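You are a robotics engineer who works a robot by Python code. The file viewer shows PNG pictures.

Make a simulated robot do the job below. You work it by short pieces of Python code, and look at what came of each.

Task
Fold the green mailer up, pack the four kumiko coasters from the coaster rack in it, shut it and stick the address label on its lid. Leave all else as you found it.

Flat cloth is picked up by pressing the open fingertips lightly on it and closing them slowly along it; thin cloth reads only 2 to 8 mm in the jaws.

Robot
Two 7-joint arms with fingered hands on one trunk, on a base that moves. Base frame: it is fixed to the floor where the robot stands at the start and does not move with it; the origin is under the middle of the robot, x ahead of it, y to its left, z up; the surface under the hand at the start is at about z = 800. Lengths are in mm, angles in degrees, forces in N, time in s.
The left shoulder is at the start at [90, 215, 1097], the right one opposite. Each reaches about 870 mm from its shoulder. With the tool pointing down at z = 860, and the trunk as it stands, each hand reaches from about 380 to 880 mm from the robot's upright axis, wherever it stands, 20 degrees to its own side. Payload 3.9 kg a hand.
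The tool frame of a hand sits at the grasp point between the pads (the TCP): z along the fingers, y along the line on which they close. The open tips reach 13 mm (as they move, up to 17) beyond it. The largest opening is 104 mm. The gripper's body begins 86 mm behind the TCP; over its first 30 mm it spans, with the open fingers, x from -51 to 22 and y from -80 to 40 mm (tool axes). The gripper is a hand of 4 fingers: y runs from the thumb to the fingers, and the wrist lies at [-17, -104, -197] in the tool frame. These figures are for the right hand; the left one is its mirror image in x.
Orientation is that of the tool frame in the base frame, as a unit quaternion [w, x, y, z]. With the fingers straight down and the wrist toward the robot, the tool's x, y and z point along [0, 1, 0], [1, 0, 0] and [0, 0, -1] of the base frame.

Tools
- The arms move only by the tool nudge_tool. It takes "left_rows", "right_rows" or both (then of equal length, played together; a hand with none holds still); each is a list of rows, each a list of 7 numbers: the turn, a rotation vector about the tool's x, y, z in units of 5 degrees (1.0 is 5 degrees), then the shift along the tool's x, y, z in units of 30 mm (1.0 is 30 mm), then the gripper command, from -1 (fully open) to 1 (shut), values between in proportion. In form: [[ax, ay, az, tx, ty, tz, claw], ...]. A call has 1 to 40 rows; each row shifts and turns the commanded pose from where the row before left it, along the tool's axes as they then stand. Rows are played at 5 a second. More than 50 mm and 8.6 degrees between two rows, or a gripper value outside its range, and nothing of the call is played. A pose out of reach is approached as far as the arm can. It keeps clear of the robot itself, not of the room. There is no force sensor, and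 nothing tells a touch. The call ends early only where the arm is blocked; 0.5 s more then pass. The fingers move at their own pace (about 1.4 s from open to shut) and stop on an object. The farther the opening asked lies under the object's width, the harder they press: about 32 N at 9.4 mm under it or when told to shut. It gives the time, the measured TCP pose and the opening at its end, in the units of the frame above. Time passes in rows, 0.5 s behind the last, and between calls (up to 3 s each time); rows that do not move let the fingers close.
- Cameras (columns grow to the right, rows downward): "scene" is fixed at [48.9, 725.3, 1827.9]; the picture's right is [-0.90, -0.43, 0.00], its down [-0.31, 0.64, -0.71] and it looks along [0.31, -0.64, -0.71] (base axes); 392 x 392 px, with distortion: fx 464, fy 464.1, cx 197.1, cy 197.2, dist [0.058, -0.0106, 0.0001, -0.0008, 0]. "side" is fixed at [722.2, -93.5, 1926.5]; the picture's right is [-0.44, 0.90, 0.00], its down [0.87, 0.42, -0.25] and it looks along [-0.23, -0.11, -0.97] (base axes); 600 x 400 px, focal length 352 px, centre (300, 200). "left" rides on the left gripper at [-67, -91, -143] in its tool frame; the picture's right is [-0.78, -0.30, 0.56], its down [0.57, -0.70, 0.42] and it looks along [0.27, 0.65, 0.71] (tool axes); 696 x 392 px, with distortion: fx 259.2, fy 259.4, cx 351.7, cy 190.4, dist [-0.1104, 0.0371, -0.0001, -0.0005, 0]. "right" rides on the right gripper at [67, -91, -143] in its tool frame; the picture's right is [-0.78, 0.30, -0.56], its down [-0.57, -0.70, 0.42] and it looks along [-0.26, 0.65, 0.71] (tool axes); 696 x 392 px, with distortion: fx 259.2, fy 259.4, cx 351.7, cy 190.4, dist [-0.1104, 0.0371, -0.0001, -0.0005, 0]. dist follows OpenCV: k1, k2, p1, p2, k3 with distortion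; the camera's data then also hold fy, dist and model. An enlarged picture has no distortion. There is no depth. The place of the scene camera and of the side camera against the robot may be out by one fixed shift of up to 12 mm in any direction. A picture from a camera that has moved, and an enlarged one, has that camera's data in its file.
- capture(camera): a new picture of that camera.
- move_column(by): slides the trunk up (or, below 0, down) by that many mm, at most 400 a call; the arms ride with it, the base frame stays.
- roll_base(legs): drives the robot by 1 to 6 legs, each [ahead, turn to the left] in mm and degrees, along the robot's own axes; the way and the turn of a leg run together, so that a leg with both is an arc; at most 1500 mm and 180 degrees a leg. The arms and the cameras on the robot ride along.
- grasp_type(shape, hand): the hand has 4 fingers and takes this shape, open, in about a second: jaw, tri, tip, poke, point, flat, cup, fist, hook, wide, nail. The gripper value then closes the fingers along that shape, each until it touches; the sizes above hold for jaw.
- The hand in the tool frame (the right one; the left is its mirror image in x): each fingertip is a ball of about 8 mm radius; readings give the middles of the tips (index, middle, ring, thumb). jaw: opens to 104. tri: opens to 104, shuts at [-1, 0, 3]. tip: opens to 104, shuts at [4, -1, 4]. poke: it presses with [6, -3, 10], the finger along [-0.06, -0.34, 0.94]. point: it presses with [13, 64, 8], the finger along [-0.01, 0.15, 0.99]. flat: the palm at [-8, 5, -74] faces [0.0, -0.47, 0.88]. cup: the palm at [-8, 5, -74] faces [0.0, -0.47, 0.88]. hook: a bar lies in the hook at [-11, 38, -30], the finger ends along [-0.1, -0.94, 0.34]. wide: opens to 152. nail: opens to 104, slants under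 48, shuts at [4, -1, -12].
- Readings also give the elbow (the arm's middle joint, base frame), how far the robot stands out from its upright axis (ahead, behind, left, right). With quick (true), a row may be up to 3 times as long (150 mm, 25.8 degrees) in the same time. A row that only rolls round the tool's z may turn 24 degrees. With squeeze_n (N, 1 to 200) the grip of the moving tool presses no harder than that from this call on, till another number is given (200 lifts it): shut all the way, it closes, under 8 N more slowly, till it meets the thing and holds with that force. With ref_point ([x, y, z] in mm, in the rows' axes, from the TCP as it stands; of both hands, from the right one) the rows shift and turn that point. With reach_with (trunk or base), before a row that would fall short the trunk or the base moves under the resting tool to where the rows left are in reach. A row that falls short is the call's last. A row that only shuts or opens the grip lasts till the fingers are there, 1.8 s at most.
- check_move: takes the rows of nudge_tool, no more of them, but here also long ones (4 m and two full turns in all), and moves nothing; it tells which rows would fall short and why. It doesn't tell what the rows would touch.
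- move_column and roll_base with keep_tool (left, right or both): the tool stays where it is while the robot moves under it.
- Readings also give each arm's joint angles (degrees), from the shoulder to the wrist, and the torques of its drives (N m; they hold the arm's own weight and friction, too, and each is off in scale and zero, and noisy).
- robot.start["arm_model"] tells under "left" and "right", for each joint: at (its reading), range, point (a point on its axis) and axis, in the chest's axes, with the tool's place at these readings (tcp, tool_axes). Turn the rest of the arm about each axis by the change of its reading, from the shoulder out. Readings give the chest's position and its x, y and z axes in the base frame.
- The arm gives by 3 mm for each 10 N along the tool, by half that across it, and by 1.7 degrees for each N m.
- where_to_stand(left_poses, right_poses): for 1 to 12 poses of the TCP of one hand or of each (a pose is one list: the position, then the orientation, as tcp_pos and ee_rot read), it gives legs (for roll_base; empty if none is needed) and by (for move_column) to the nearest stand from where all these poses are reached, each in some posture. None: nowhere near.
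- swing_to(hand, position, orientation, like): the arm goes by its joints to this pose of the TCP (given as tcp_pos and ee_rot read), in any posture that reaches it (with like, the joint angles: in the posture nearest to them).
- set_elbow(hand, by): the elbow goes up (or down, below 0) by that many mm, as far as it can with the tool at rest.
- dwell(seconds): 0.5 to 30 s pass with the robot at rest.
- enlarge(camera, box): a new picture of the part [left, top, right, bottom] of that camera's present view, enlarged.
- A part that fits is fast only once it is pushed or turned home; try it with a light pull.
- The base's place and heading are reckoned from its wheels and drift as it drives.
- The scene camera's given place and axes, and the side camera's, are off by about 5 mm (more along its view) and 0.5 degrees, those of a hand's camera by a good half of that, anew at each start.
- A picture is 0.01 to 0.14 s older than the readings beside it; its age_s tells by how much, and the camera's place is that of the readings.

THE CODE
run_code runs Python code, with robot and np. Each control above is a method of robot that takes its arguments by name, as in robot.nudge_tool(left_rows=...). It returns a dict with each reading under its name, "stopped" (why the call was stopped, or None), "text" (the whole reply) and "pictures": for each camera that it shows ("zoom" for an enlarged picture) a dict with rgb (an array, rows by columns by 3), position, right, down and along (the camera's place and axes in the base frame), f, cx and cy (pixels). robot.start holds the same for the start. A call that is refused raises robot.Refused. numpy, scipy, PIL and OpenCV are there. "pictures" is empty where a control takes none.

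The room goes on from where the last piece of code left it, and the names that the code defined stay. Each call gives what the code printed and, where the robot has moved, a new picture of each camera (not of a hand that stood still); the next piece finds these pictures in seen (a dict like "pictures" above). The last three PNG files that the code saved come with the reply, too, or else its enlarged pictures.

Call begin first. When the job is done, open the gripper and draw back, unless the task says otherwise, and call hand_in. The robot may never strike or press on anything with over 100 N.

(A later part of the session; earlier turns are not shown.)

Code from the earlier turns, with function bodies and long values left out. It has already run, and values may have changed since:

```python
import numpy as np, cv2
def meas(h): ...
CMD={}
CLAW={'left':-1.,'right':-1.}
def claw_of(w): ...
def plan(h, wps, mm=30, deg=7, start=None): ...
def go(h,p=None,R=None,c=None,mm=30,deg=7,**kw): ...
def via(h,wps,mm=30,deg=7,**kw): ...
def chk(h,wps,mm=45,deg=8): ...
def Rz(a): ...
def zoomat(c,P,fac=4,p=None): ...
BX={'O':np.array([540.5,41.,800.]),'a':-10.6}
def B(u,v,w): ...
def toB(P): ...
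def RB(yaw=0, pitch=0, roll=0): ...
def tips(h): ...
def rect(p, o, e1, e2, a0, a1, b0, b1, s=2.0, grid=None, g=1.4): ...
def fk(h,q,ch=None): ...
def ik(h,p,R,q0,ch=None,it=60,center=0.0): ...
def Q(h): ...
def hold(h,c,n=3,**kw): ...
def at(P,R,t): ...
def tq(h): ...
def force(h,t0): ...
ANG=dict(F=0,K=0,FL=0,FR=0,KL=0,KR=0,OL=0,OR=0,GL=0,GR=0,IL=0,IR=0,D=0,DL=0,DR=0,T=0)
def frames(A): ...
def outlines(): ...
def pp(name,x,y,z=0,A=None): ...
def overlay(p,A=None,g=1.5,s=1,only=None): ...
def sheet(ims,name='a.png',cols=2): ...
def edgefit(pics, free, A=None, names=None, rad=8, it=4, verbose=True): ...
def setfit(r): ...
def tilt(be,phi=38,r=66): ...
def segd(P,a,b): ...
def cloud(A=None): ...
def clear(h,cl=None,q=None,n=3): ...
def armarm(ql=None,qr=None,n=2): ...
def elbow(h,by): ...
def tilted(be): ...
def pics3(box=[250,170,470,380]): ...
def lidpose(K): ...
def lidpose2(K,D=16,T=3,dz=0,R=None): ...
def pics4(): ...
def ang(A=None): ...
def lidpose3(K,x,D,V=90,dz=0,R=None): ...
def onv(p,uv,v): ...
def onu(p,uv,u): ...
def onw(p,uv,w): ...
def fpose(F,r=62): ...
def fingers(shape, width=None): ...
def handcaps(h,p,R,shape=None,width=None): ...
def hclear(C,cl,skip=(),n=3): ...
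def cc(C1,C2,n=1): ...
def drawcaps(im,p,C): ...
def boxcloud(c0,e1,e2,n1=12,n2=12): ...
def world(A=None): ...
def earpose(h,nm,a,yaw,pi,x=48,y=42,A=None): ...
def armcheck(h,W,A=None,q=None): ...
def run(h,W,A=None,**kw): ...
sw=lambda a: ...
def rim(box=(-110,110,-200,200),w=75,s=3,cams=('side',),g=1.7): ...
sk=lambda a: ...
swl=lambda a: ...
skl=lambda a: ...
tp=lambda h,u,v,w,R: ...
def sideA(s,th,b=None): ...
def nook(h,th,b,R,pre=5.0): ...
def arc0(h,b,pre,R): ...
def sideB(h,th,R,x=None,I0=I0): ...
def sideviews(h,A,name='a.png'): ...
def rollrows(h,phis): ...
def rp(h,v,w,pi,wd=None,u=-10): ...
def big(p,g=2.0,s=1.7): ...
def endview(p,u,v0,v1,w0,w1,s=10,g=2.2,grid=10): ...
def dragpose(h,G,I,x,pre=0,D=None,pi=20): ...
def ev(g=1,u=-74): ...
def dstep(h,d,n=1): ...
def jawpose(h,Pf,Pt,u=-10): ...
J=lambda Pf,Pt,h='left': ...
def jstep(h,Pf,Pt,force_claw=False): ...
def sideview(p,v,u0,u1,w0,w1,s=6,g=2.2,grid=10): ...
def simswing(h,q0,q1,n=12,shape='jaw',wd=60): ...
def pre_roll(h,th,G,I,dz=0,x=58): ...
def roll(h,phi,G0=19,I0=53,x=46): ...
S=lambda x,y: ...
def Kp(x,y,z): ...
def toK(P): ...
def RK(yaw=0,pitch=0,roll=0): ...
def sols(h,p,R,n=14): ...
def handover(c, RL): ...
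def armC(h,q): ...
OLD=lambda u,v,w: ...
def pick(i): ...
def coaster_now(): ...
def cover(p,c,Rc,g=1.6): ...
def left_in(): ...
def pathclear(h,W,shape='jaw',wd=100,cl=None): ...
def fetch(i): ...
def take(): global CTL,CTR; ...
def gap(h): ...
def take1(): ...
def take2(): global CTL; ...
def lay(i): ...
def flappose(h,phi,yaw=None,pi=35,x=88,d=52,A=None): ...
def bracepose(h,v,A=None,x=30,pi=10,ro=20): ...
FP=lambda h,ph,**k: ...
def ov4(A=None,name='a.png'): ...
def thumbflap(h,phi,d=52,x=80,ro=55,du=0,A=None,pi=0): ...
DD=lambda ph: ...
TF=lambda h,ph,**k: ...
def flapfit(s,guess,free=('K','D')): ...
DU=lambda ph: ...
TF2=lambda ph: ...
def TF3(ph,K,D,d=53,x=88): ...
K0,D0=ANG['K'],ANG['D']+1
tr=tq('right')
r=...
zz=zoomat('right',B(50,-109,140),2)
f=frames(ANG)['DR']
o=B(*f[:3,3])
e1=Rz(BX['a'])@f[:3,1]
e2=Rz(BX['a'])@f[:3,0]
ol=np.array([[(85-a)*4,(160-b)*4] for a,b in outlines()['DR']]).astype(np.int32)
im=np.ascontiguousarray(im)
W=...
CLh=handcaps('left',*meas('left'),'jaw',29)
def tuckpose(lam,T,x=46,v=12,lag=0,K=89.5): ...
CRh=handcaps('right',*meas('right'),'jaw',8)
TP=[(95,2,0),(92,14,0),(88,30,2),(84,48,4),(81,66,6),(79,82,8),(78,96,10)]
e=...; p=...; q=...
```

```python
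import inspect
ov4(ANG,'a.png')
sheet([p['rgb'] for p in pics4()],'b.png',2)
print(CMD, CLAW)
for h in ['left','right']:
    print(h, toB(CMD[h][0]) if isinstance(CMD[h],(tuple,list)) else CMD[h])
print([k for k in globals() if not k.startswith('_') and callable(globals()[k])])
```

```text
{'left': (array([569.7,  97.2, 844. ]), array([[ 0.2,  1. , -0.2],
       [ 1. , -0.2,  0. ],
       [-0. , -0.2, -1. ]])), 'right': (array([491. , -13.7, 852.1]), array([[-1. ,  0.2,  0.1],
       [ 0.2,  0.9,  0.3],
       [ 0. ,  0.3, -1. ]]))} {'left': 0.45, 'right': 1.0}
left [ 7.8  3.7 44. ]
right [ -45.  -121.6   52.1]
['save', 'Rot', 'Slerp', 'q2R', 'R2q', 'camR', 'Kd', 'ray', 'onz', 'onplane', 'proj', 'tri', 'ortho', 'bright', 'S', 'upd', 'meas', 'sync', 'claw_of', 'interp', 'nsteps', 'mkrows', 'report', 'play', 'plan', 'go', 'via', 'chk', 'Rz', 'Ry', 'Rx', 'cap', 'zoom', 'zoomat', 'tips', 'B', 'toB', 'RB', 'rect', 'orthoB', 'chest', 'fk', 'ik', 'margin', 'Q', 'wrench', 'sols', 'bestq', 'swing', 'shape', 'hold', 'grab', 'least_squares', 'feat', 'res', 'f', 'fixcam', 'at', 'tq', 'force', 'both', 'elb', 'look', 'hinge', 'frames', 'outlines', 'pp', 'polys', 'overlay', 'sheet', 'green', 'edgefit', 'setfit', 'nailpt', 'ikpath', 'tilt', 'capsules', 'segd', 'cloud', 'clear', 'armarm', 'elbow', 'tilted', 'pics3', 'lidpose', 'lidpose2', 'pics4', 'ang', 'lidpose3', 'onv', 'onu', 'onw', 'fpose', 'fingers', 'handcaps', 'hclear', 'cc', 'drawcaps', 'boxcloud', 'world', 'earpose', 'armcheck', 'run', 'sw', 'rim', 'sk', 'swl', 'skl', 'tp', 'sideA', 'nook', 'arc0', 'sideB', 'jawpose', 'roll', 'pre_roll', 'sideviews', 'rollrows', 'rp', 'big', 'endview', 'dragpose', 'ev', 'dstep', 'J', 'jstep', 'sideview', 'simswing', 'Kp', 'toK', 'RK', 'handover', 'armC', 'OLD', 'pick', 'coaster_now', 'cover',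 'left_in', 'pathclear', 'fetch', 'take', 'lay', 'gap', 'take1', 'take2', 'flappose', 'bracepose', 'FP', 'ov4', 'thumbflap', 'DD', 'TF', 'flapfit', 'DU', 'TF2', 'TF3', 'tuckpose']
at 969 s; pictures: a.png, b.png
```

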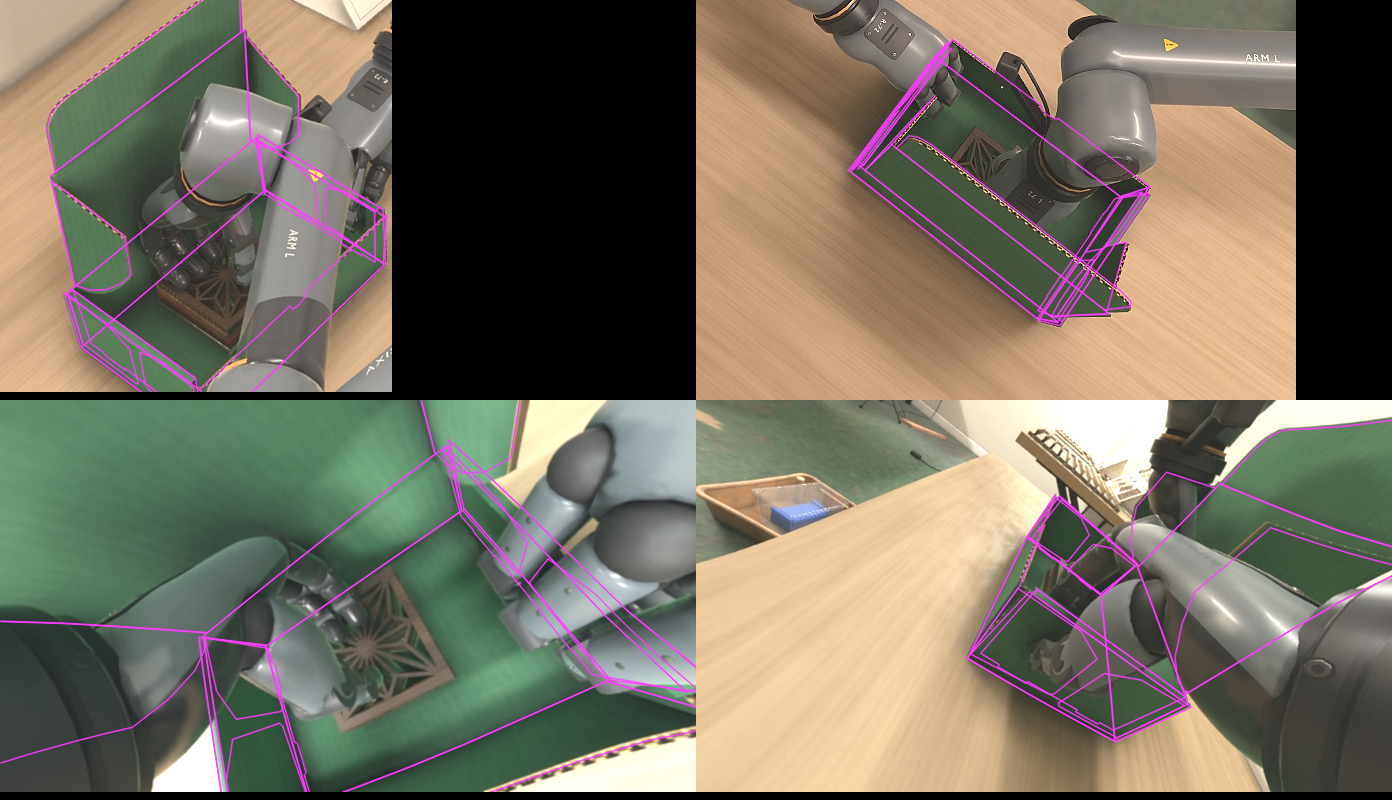

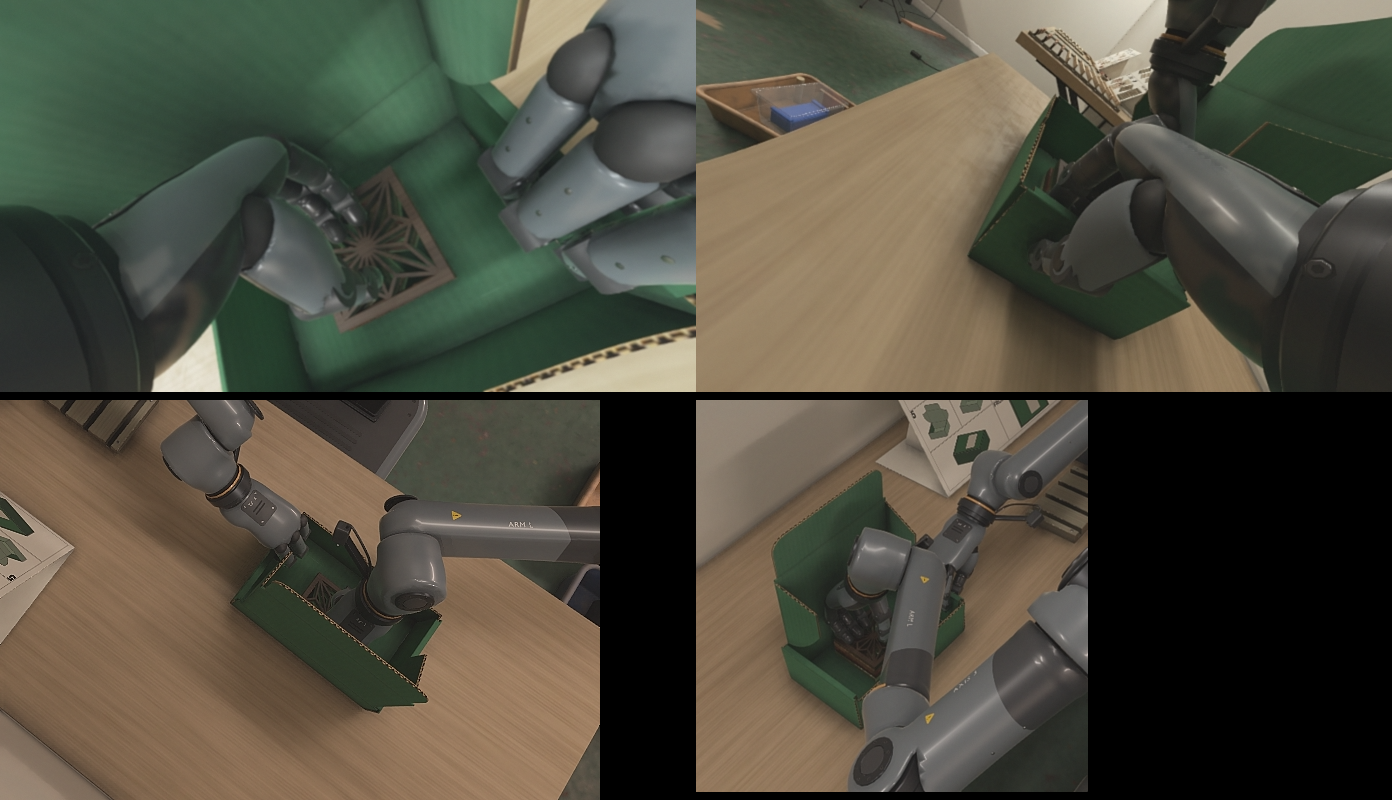

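```python
A=dict(ANG,D=10)
cl=world(A)
print(cl.keys())
print(meas('left'), toB(meas('left')[0]))
p0,R0,_=tuckpose(95,2)
print(toB(p0))
for lam in (95,100):
    print(lam, [pp('T',x,0,0,dict(ANG,D=lam-ANG['K'])).round(1) for x in (0,35,70)])
W=[(B(6,3.5,62),RB(0,-14)),(B(-8,4,80),RB(0,-12)),(B(-20,6,130),RB(0,-5)),(B(-25,10,220),RB(0,0)),(B(-20,12,330),RB(0,5)),(B(45,12,335),RB(0,8))]
for p,R in W:
    print(toB(p).round(0), hclear(handcaps('left',p,R,'jaw',30),cl,n=3))
print(chk('left',W))
armcheck('left',W,A)
```

```text
dict_keys(['B', 'F', 'K', 'D', 'T', 'FL', 'KL', 'DL', 'OL', 'GL', 'IL', 'FR', 'KR', 'DR', 'OR', 'GR', 'IR', 'board', 'rack', 'printer', 'wall'])
(array([568.4,  93.8, 852.7]), array([[ 0.2,  1. , -0.2],
       [ 1. , -0.2,  0. ],
       [-0. , -0.2, -1. ]])) [ 7.3  0.1 52.7]
[ 58.5  12.  275.6]
95 [array([ 63. ,   0. , 226.9]), array([ 58.9,   0. , 261.7]), array([ 54.8,   0. , 296.5])]
100 [array([ 50.1,   0. , 225.2]), array([ 43. ,   0. , 259.5]), array([ 35.9,   0. , 293.8])]
[ 6.  4. 62.] [(2, 'M0', 'D'), (4, 'I0', 'D'), (5, 'R0', 'D')]
[-8.  4. 80.] [(14, 'M0', 'D'), (16, 'I0', 'D'), (18, 'R0', 'D')]
[-20.   6. 130.] [(24, 'M0', 'D'), (26, 'I0', 'D'), (28, 'R0', 'D')]
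[-25.  10. 220.] [(16, 'M0', 'T'), (18, 'I0', 'T'), (18, 'R0', 'T')]
[-20.  12. 330.] [(37, 'I2', 'T'), (37, 'M2', 'T'), (40, 'R2', 'T')]
[ 45.  12. 335.] [(28, 'T2', 'T'), (44, 'M2', 'T'), (45, 'I2', 'T')]
left hand would fall short: row 10 (row 10: joint 4, 6 at its end (1 is at the shoulder); short by 38.0 mm and 2.0 degrees; another posture of the arm reaches the last pose; with reach_with the robot looks for a place from which the rows are in reach)
left fingertips at the last pose, as now bent (base frame): [[627.0, 83.0, 1136.0], [629.0, 103.0, 1134.0], [635.0, 123.0, 1138.0], [584.0, 101.0, 1129.0]]
arm left margin -68 [(39, 'wr', 'T'), (59, 'wr', 'T')]
at 969 s; pictures: scene, side
```

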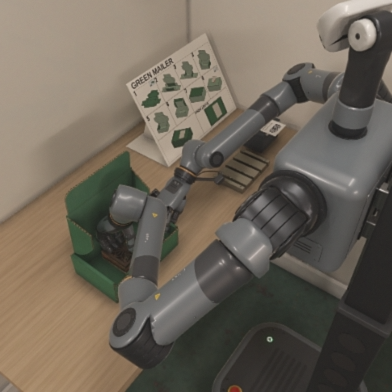

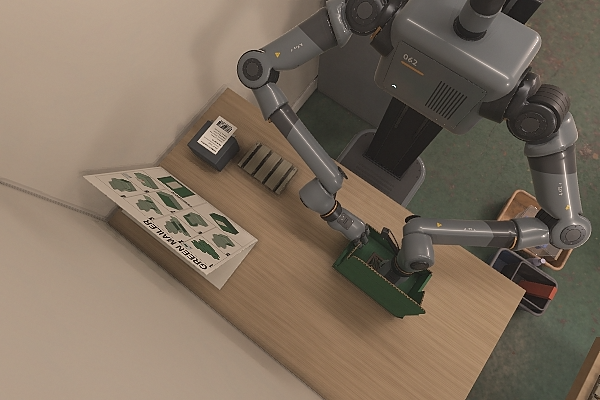

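```python
W=[(B(6,3.5,62),RB(0,-14)),(B(-8,4,80),RB(0,-12)),(B(-20,6,130),RB(0,-8)),(B(-25,10,220),RB(0,-8)),(B(-20,12,325),RB(0,-12)),(B(40,12,335),RB(0,0))]
for p,R in W:
    print(toB(p).round(0), hclear(handcaps('left',p,R,'jaw',30),cl,n=3))
print(pathclear('left',W,'jaw',30,cl))
print(chk('left',W))
armcheck('left',W,A)
print(Q('left'))
```

```text
[ 6.  4. 62.] [(2, 'M0', 'D'), (4, 'I0', 'D'), (5, 'R0', 'D')]
[-8.  4. 80.] [(14, 'M0', 'D'), (16, 'I0', 'D'), (18, 'R0', 'D')]
[-20.   6. 130.] [(21, 'M0', 'D'), (23, 'I0', 'D'), (25, 'R0', 'D')]
[-25.  10. 220.] [(7, 'M0', 'T'), (10, 'I0', 'T'), (11, 'R0', 'T')]
[-20.  12. 325.] [(30, 'I2', 'T'), (30, 'M2', 'T'), (32, 'I1', 'T')]
[ 40.  12. 335.] [(33, 'T2', 'T'), (38, 'M2', 'T'), (39, 'I2', 'T')]
[(2, 'M0', 'D'), (2, 'M0', 'T')]
every row is in reach
left fingertips at the last pose, as now bent (base frame): [[622.0, 84.0, 1132.0], [624.0, 104.0, 1131.0], [630.0, 124.0, 1135.0], [578.0, 102.0, 1132.0]]
arm left margin 1 [(39, 'wr', 'T'), (59, 'wr', 'T')]
[ 21.4  57.5 -48.8 119.8  31.5 -72.3  61. ]
at 969 s; pictures: scene, side
```

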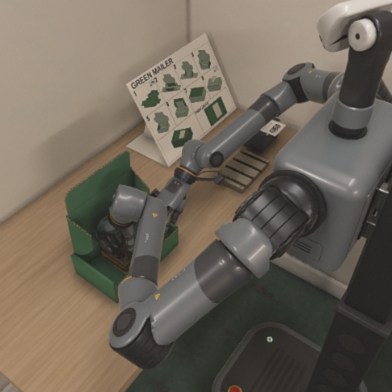

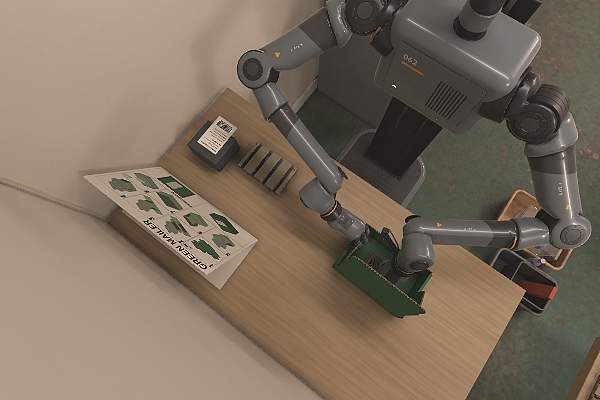

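```python
via('left',[(B(6,3.5,62),RB(0,-14))],mm=10)
via('left',[(B(-8,4,80),RB(0,-12)),(B(-20,6,130),RB(0,-6)),(B(-28,8,175),RB(0,-6))],mm=20)
P=pics4()
r=edgefit(P,['F','K','D','T','DL','DR','u','v','a'],A=dict(ANG,D=8)) if False else None
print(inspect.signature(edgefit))
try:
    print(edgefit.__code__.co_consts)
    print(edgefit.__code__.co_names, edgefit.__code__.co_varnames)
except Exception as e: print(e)
ov4(dict(ANG,D=8))
```

```text
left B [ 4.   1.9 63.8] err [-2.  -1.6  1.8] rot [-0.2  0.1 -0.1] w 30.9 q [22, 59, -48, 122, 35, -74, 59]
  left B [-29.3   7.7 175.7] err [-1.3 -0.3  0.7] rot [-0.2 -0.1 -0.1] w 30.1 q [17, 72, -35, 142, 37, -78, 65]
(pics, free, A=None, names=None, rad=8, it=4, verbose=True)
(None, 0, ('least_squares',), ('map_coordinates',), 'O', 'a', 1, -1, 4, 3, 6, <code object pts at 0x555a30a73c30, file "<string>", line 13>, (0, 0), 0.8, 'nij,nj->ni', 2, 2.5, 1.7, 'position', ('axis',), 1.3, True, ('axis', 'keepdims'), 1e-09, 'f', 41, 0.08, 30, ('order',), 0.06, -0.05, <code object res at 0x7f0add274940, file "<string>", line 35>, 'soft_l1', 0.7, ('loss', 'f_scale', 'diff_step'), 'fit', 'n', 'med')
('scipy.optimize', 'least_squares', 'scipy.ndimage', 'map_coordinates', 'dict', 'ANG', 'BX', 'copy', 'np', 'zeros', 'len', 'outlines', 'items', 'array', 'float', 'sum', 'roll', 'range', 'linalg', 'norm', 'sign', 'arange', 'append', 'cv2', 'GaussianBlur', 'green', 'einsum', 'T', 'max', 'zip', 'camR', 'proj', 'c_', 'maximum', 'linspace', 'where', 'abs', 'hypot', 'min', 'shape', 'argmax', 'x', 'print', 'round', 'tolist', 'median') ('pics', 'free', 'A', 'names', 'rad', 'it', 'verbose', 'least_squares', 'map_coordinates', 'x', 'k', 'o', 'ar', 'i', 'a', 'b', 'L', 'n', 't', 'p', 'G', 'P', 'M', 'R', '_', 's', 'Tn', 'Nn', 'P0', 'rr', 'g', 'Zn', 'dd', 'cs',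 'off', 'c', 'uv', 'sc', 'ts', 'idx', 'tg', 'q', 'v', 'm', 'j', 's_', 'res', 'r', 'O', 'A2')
at 972 s; pictures: scene, left, side, a.png
```

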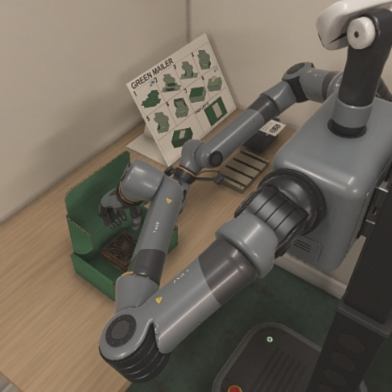

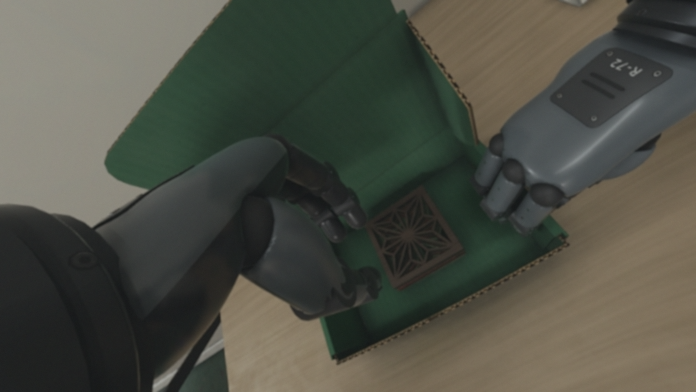

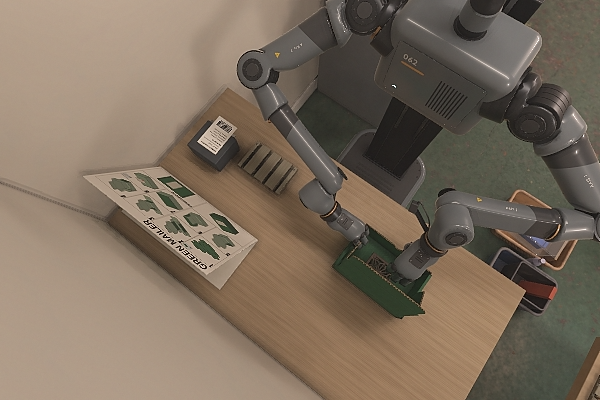

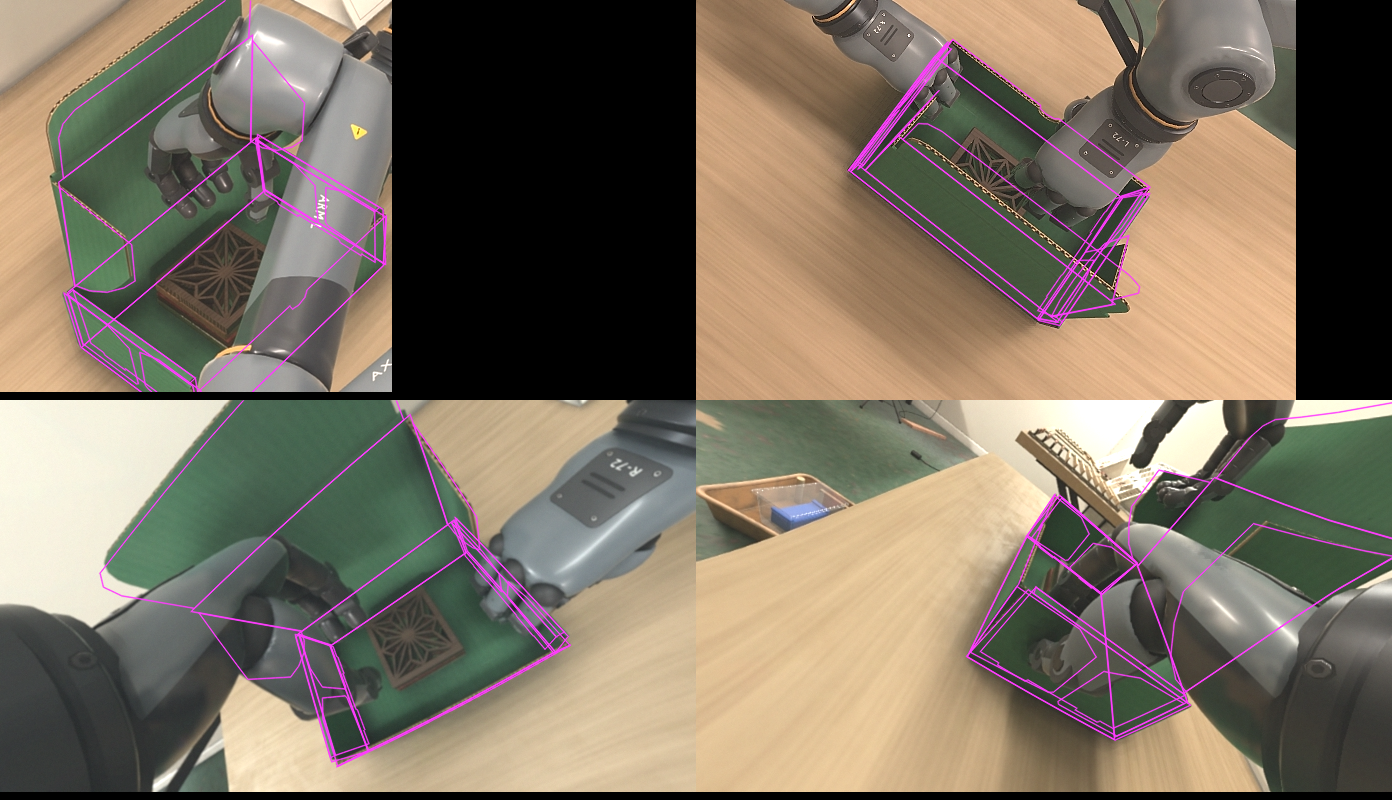

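```python
P=pics4()
r=edgefit(P,['K','D','T','DL','DR'],A=dict(ANG),rad=5)
setfit(r); print(ANG,BX)
cl=world(ANG)
W=[(B(-25,10,230),RB(0,-8)),(B(-20,12,325),RB(0,-12)),(B(45,12,335),RB(0,0))]
print(pathclear('left',W,'jaw',30,cl))
run('left',W,mm=25)
ov4(ANG)
```

```text
fit {'K': -2.4, 'D': 3.5, 'T': -1.2, 'DL': 0.2, 'DR': -0.4} n [32, 103, 232, 231] med 0.83
{'F': np.float64(85.0660869013433), 'K': np.float64(88.16242609643247), 'FL': 90, 'FR': 90, 'KL': 90, 'KR': 90, 'OL': 90, 'OR': 90, 'GL': 88, 'GR': 87, 'IL': 92, 'IR': 93, 'D': np.float64(7.86381961322288), 'DL': np.float64(99.215148781644), 'DR': np.float64(94.84589344190391), 'T': np.float64(0.48944598308628495)} {'O': array([561.3,  95.3, 800. ]), 'a': np.float64(-12.53139572869293)}
[(22, 'M2', 'T'), (24, 'I0', 'T')]
arm left margin 1 [(169, 'wr', 'T'), (214, 'fore', 'T')]
  left B [ 42.8  11.9 334.6] err [-2.2 -0.1 -0.4] rot [ 0.   0.2 -0.1] w 30.1 q [39, 70, -25, 134, 58, -90, 58]
at 975 s; pictures: scene, left, side, a.png
```

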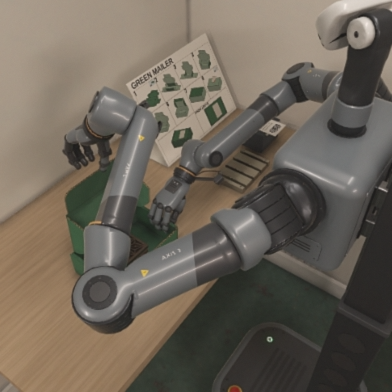

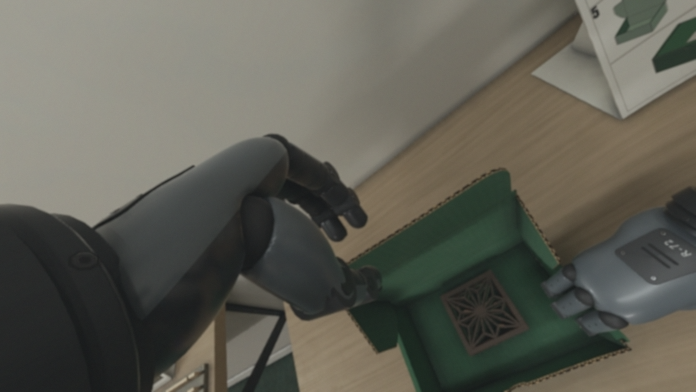

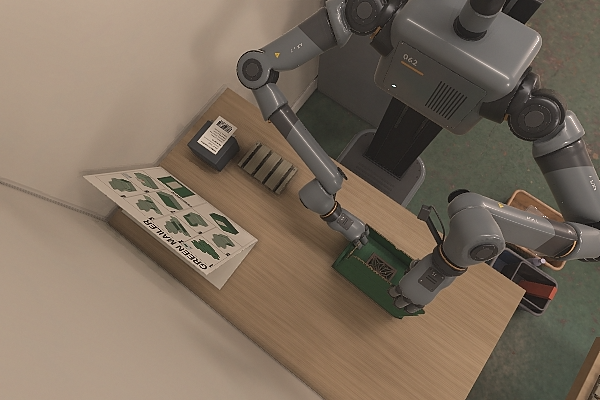

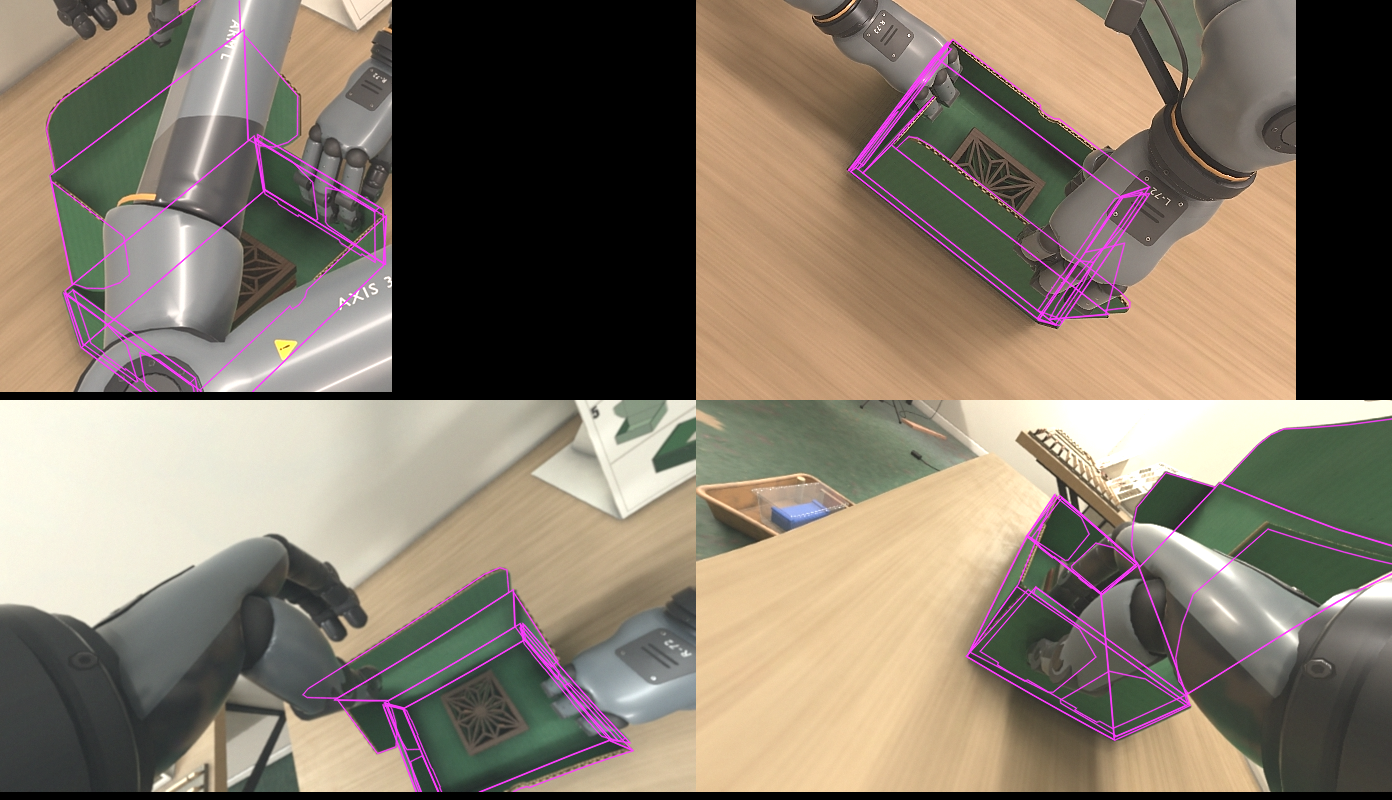

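```python
TP=[(96,1,0),(93,14,0),(89,30,2),(85,48,4),(82,66,6),(80,82,8),(79,97,10)]
K0=88.5
W=[tuckpose(l,T,lag=g,K=K0)[:2] for l,T,g in TP]
for (l,T,g),(p,R) in zip(TP,W):
    A=tuckpose(l,T,lag=g,K=K0)[2]
    print(l,T,toB(p).round(1),hclear(handcaps('left',p,R,'jaw',3),world(A),skip=('T',),n=2))
p,R=W[0]
Wd=[(p-R[:,2]*55,R),(p,R)]
print(pathclear('left',Wd,'jaw',44,world(ANG)))
print(chk('left',Wd+W[1:]+W[-2:-4:-1]))
via('left',Wd[:1],c=claw_of(44))
via('left',Wd[1:],mm=15)
print(tips('left') if True else '')
ov4(ANG)
```

```text
96 1 [ 57.3  12.  275.3] [(0, 'I2', 'T'), (0, 'M2', 'T')]
93 14 [ 56.7  12.  274.1] [(0, 'I2', 'T'), (0, 'M2', 'T')]
89 30 [ 57.8  12.  270.4] [(0, 'I2', 'T'), (0, 'M2', 'T')]
85 48 [ 58.5  12.  262.9] [(0, 'I2', 'T'), (0, 'M2', 'T')]
82 66 [ 58.2  12.  252.2] [(0, 'I2', 'T'), (0, 'M2', 'T')]
80 82 [ 58.2  12.  240.7] [(-1, 'T1', 'T'), (0, 'I2', 'T')]
79 97 [ 58.4  12.  228.7] [(-2, 'T1', 'T'), (0, 'I2', 'T')]
[(20, 'I2', 'T'), (20, 'I2', 'T')]
every row is in reach
left fingertips at the last pose, as now bent (base frame): [[633.0, 82.0, 1067.0], [637.0, 101.0, 1067.0], [639.0, 122.0, 1071.0], [607.0, 96.0, 1033.0]]
  left B [ 48.4  12.3 330.5] err [-2.2  0.3  0.6] rot [-0.1 -0.2  0.1] w 30.1 q [34, 72, -24, 138, 48, -84, 61]
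  left B [ 56.4  12.5 274.5] err [-0.9  0.5 -0.8] rot [ 0.  -0.1  0. ] w 30.1 q [29, 70, -31, 136, 40, -78, 62]
[[ 638.    82.2 1073.3]
 [ 643.2  100.9 1073.3]
 [ 648.2  120.8 1076.9]
 [ 596.7   99.  1068.8]]
at 977 s; pictures: scene, left, side, a.png
```

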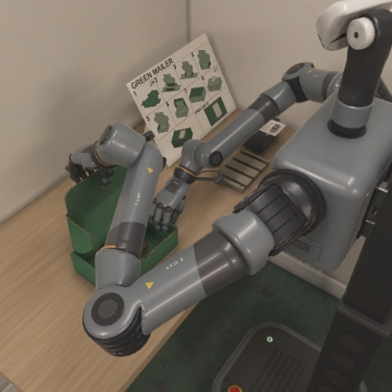

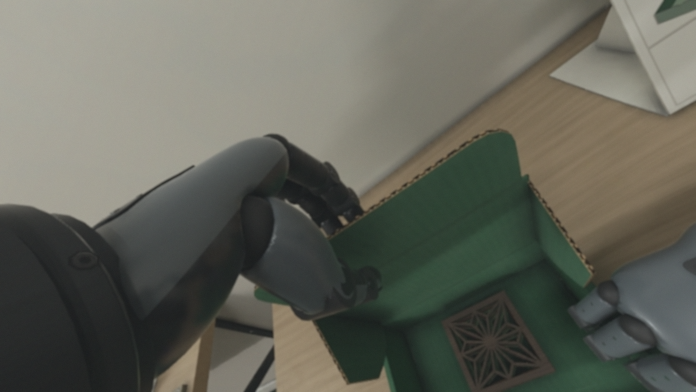

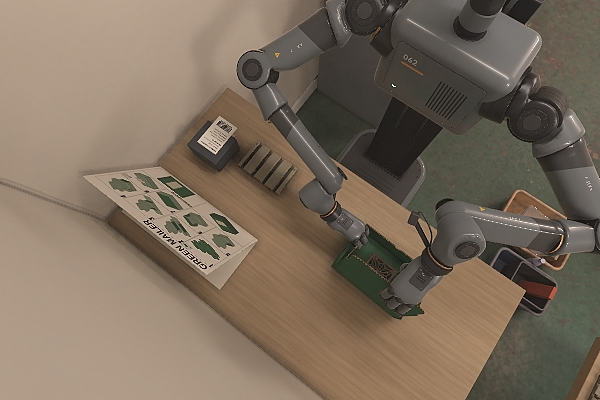

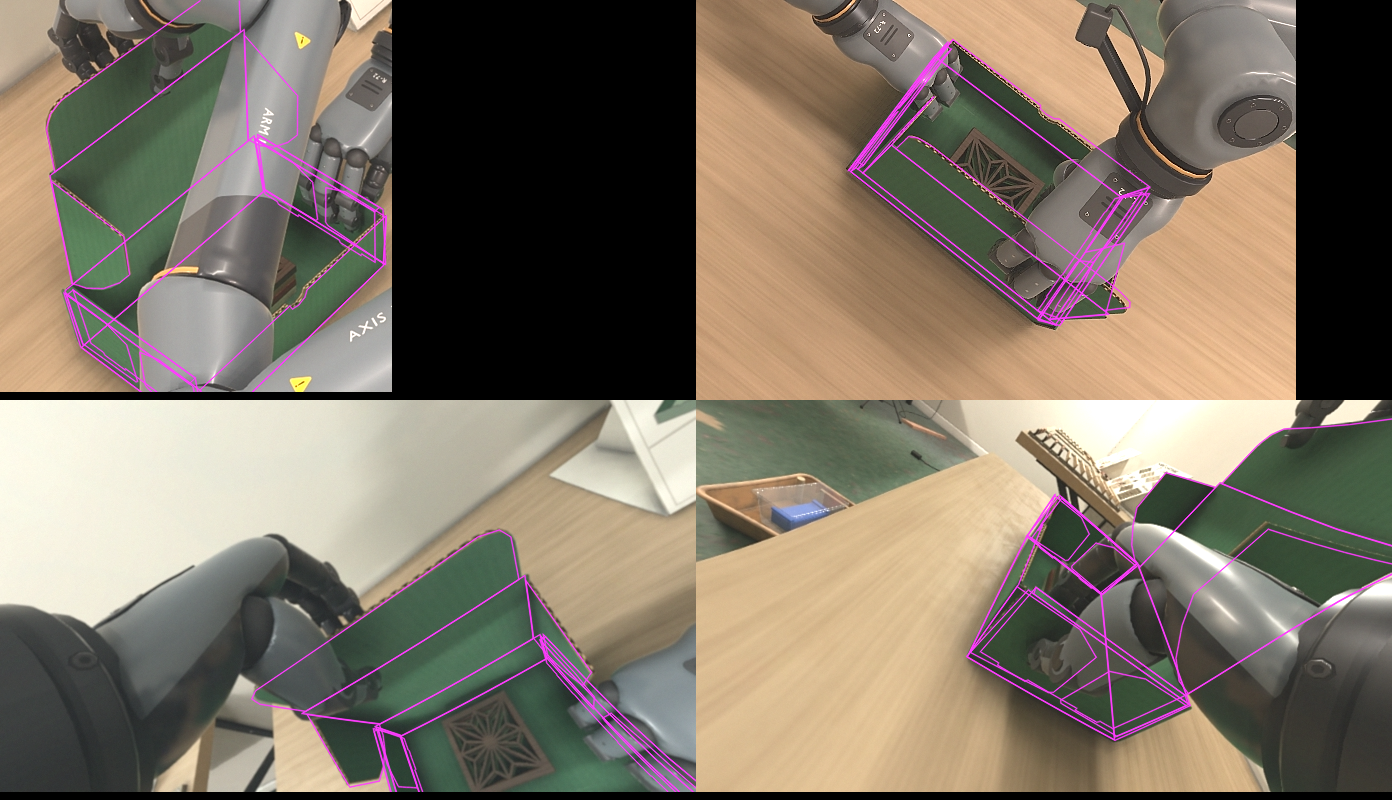

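```python
hold('left',1.0,3,squeeze_n=22)
print(gap('left'))
t0=tq('left'); t0r=tq('right')
via('left',W[1:4],mm=15,deg=6)
print(force('left',t0), force('right',t0r))
A=tuckpose(85,48,lag=4,K=K0)[2]
P=pics4()
r=edgefit(P,['D','T'],A=A,names=['D','T','DL','DR'],rad=8)
print(r)
ov4(A)
```

```text
left B [ 56.3  12.3 274.3] err [-1.   0.3 -1. ] rot [-0.  -0.  -0.3] w 0.0 q [29, 70, -31, 136, 40, -78, 62]
-1.5500000000000007
  left B [ 54.   12.4 269.8] err [-4.5  0.4  6.9] rot [-0.1 -0.7 -0.6] w 0.0 q [3, 66, -32, 137, -20, -54, 80]
[14.   1.6 15.1] [ 4.4  1.2 -2.5]
fit {'D': 6.0, 'T': -23.4} n [3, 1, 56, 60] med 1.37
(array([561.3,  95.3, 800. ]), np.float64(-12.53139572869293), {'F': np.float64(85.0660869013433), 'K': 88.5, 'FL': 90, 'FR': 90, 'KL': 90, 'KR': 90, 'OL': 90, 'OR': 90, 'GL': 88, 'GR': 87, 'IL': 92, 'IR': 93, 'D': np.float64(2.4923507374613063), 'DL': np.float64(99.215148781644), 'DR': np.float64(94.84589344190391), 'T': np.float64(24.619566986845832)})
at 981 s; pictures: scene, left, side, a.png
```

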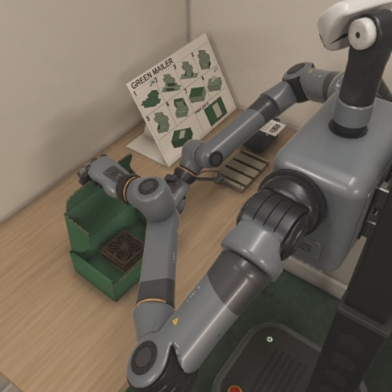

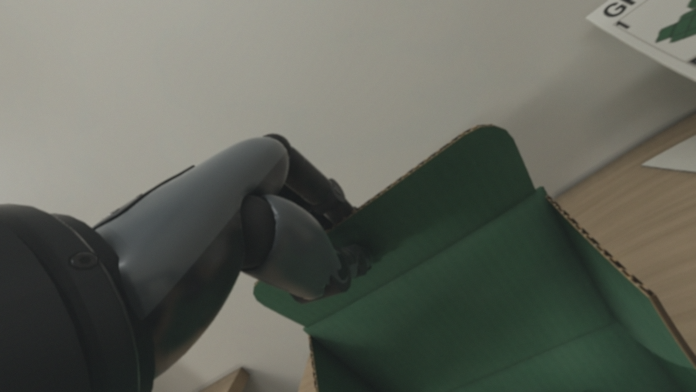

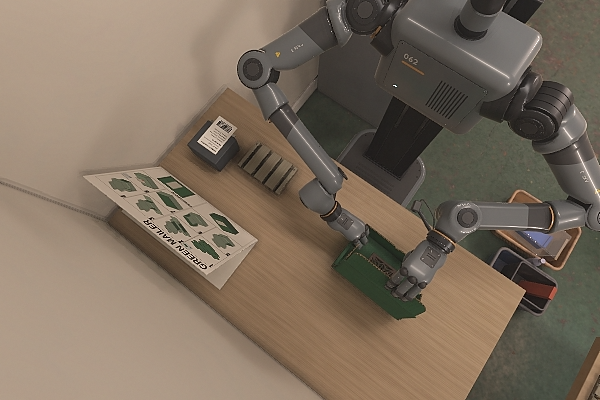

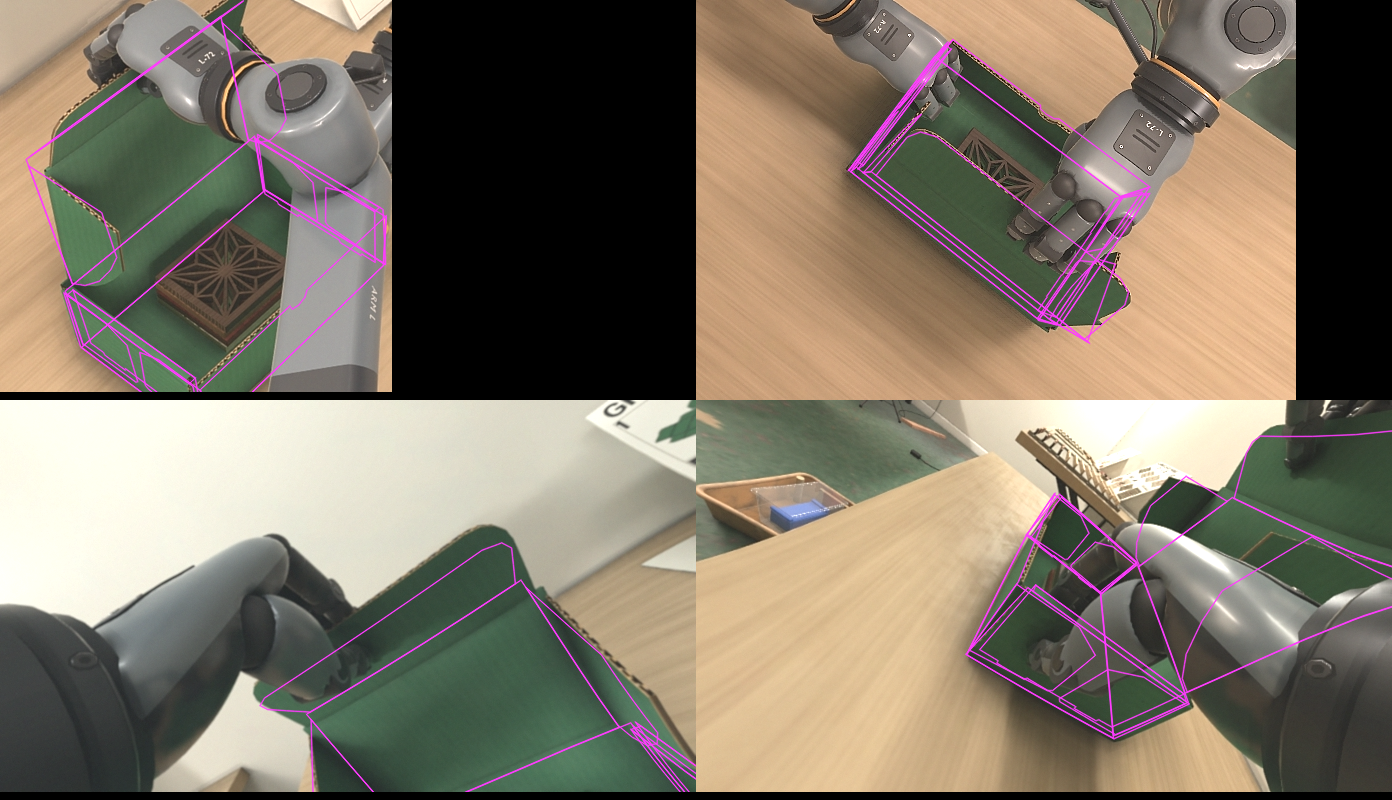

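```python
A=dict(ANG,K=88,D=3,T=25)
P=pics4()
BX0=dict(O=BX['O'].copy(),a=BX['a'])
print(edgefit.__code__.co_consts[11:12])
try:
    r=edgefit(P,['x','y','a','K','D','T','F'],A=A,rad=7)
    print(r)
except Exception as e:
    print('err',e)
```

```text
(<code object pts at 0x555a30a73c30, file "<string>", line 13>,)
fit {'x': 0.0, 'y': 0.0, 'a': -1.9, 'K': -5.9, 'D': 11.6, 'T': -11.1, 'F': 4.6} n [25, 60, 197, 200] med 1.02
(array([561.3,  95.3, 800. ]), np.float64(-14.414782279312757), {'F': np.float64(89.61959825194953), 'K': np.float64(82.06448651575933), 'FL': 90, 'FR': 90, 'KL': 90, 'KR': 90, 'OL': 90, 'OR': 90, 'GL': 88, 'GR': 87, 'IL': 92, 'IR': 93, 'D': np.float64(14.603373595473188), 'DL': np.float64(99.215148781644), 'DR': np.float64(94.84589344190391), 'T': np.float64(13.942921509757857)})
at 981 s; pictures: 1744_zoom.png, 1745_zoom.png
```

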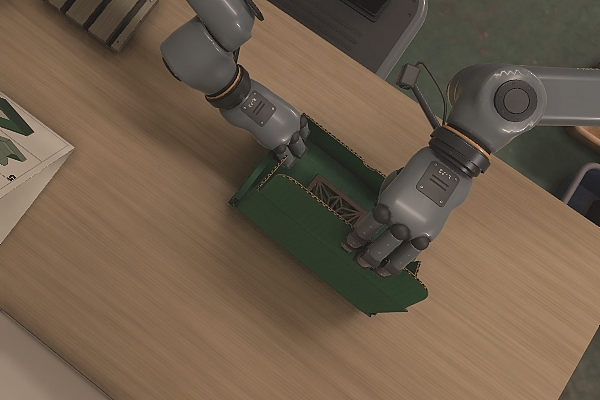

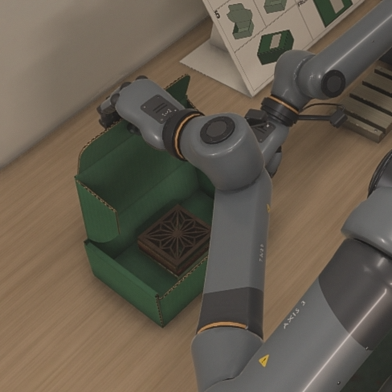

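```python
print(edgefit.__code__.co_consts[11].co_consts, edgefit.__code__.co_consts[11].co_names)
r=edgefit(P,['u','v','a','K','D','T','F'],A=dict(ANG,K=87,D=6,T=20),rad=7)
print(r)
setfit(r)
ov4(ANG)
```

```text
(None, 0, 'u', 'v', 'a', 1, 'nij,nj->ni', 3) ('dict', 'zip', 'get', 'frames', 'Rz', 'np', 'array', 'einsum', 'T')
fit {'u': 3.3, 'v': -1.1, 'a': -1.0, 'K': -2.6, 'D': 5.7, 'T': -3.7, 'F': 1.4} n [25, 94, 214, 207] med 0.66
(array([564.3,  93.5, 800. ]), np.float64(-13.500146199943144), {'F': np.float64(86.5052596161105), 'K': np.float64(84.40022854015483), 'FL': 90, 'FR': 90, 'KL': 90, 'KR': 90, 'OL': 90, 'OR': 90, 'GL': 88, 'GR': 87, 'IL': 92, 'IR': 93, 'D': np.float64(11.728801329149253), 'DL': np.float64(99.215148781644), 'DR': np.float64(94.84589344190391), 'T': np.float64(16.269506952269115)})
at 981 s; pictures: a.png
```

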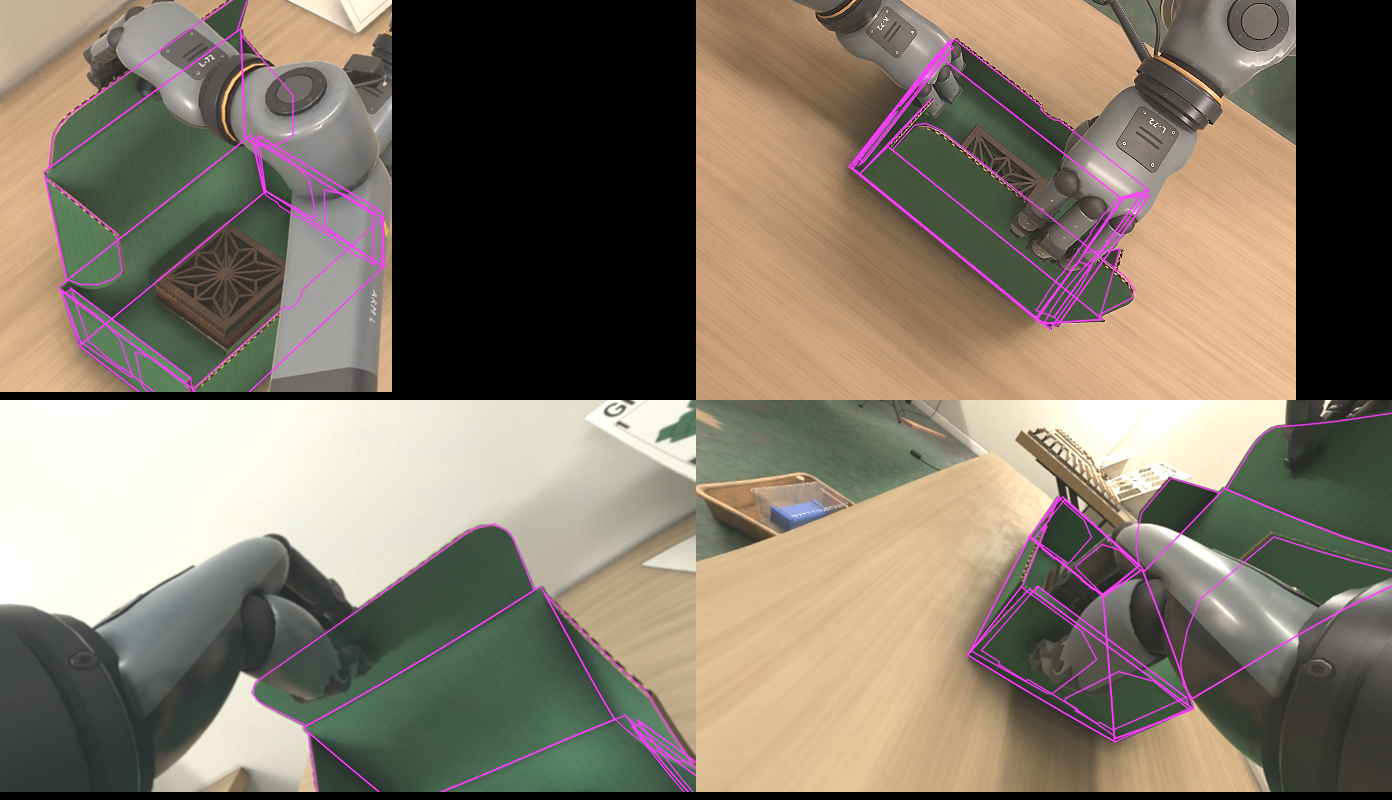

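```python
def inpanel(name,Pb,A=None):
    o=pp(name,0,0,0,A); ex=pp(name,1,0,0,A)-o; ey=pp(name,0,1,0,A)-o; ez=pp(name,0,0,1,A)-o
    d=np.asarray(Pb)-o
    return np.stack([d@ex,d@ey,d@ez],-1)
tb=np.array([toB(t) for t in tips('left')]); print(tb.round(1)); print(inpanel('T',tb).round(1))
pm,Rm=meas('left'); print(inpanel('T',toB(pm+Rm[:,2]*3)).round(1))
from scipy.optimize import brentq
def tuck2(T,u,pitch,x=44,v=12,K=87):
    lam=brentq(lambda l: pp('T',x,v,0,dict(ANG,K=K,D=l-K,T=T))[0]-u,50,120)
    A=dict(ANG,K=K,D=lam-K,T=T); R=RB(0,pitch)
    return at(B(*pp('T',x,v,0,A)),R,(0,0,3)),R,A
TP2=[(30,66,40),(45,70,45),(60,72,53),(75,72,62),(88,72,69),(99,71,75)]
for T,u,pt in TP2:
    p,R,A=tuck2(T,u,pt); print(T,round(A['K']+A['D'],1),round(A['K']+A['D']+T-90,1),pt,toB(p).round(1))
print(toB(CMD['left'][0]))
W2=[tuck2(*t)[:2] for t in TP2]
print(chk('left',W2))
```

```text
[[ 57.3   7.3 270.2]
 [ 57.3  25.3 270.5]
 [ 56.1  43.9 273.4]
 [ 45.8  14.8 261.8]]
[[44.9  7.3 -6.5]
 [45.1 25.3 -6.5]
 [48.2 43.9 -6.5]
 [41.4 14.8  7.3]]
[44.2 14.4 -0.9]
30 87.8 27.8 40 [ 64.1  12.  268.5]
45 83.6 38.6 45 [ 67.9  12.  263. ]
60 80.3 50.3 53 [ 69.6  12.  255.2]
75 78.2 63.2 62 [ 69.4  12.  245.5]
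88 76.9 74.9 69 [ 69.2  12.  236. ]
99 76.8 85.8 75 [ 68.1  12.  227.5]
[ 55.   14.  262.9]
every row is in reach
left fingertips at the last pose, as now bent (base frame): [[635.0, 81.0, 1032.0], [639.0, 98.0, 1033.0], [641.0, 118.0, 1034.0], [632.0, 90.0, 1020.0]]
at 981 s; pictures: scene, side
```

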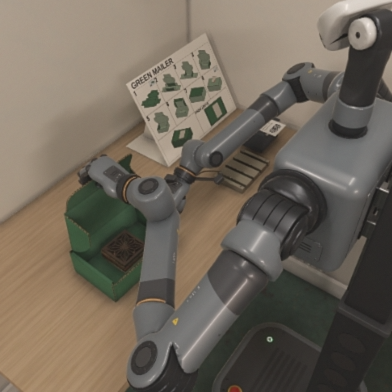

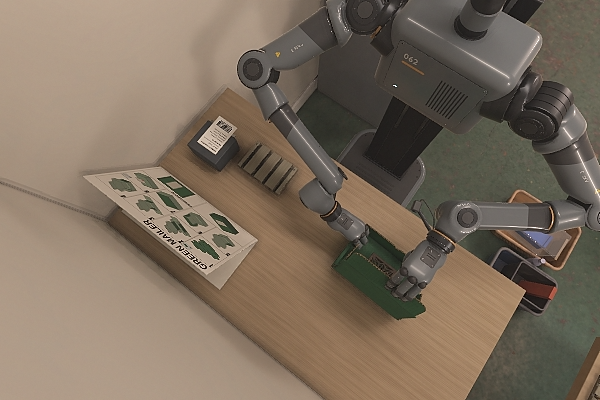

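```python
W2=[tuck2(T,u,pt,v=13.5)[:2] for T,u,pt in TP2]
W2[0]=(B(63,13.5,263.5),W2[0][1]); W2[1]=(B(68,13.5,259),W2[1][1]); W2[2]=(B(70,13.5,252),W2[2][1])
via('left',W2[:3],mm=8,deg=4)
print(force('right',t0r))
P=pics4()
pm,Rm=meas('left'); 
best=None
A=tuck2(52,70,53)[2]
r=edgefit(P,['u','v','a','K','D','T'],A=A,rad=9)
print(r[2]['K'],r[2]['D'],r[2]['T'])
ov4(r[2])
```

```text
left B [ 66.1  13.3 259.2] err [-3.9 -0.2  7.2] rot [-0.  -0.8 -0.3] w 0.0 q [-4, 55, -30, 126, -51, -41, 94]
[ 3.8  1.2 -2.2]
fit {'u': 0.7, 'v': -0.1, 'a': -0.3, 'K': -3.2, 'D': 4.3, 'T': 1.7} n [5, 69, 186, 222] med 0.76
83.82197450137122 -0.394562575661074 53.700845962796606
at 982 s; pictures: scene, left, side, a.png
```

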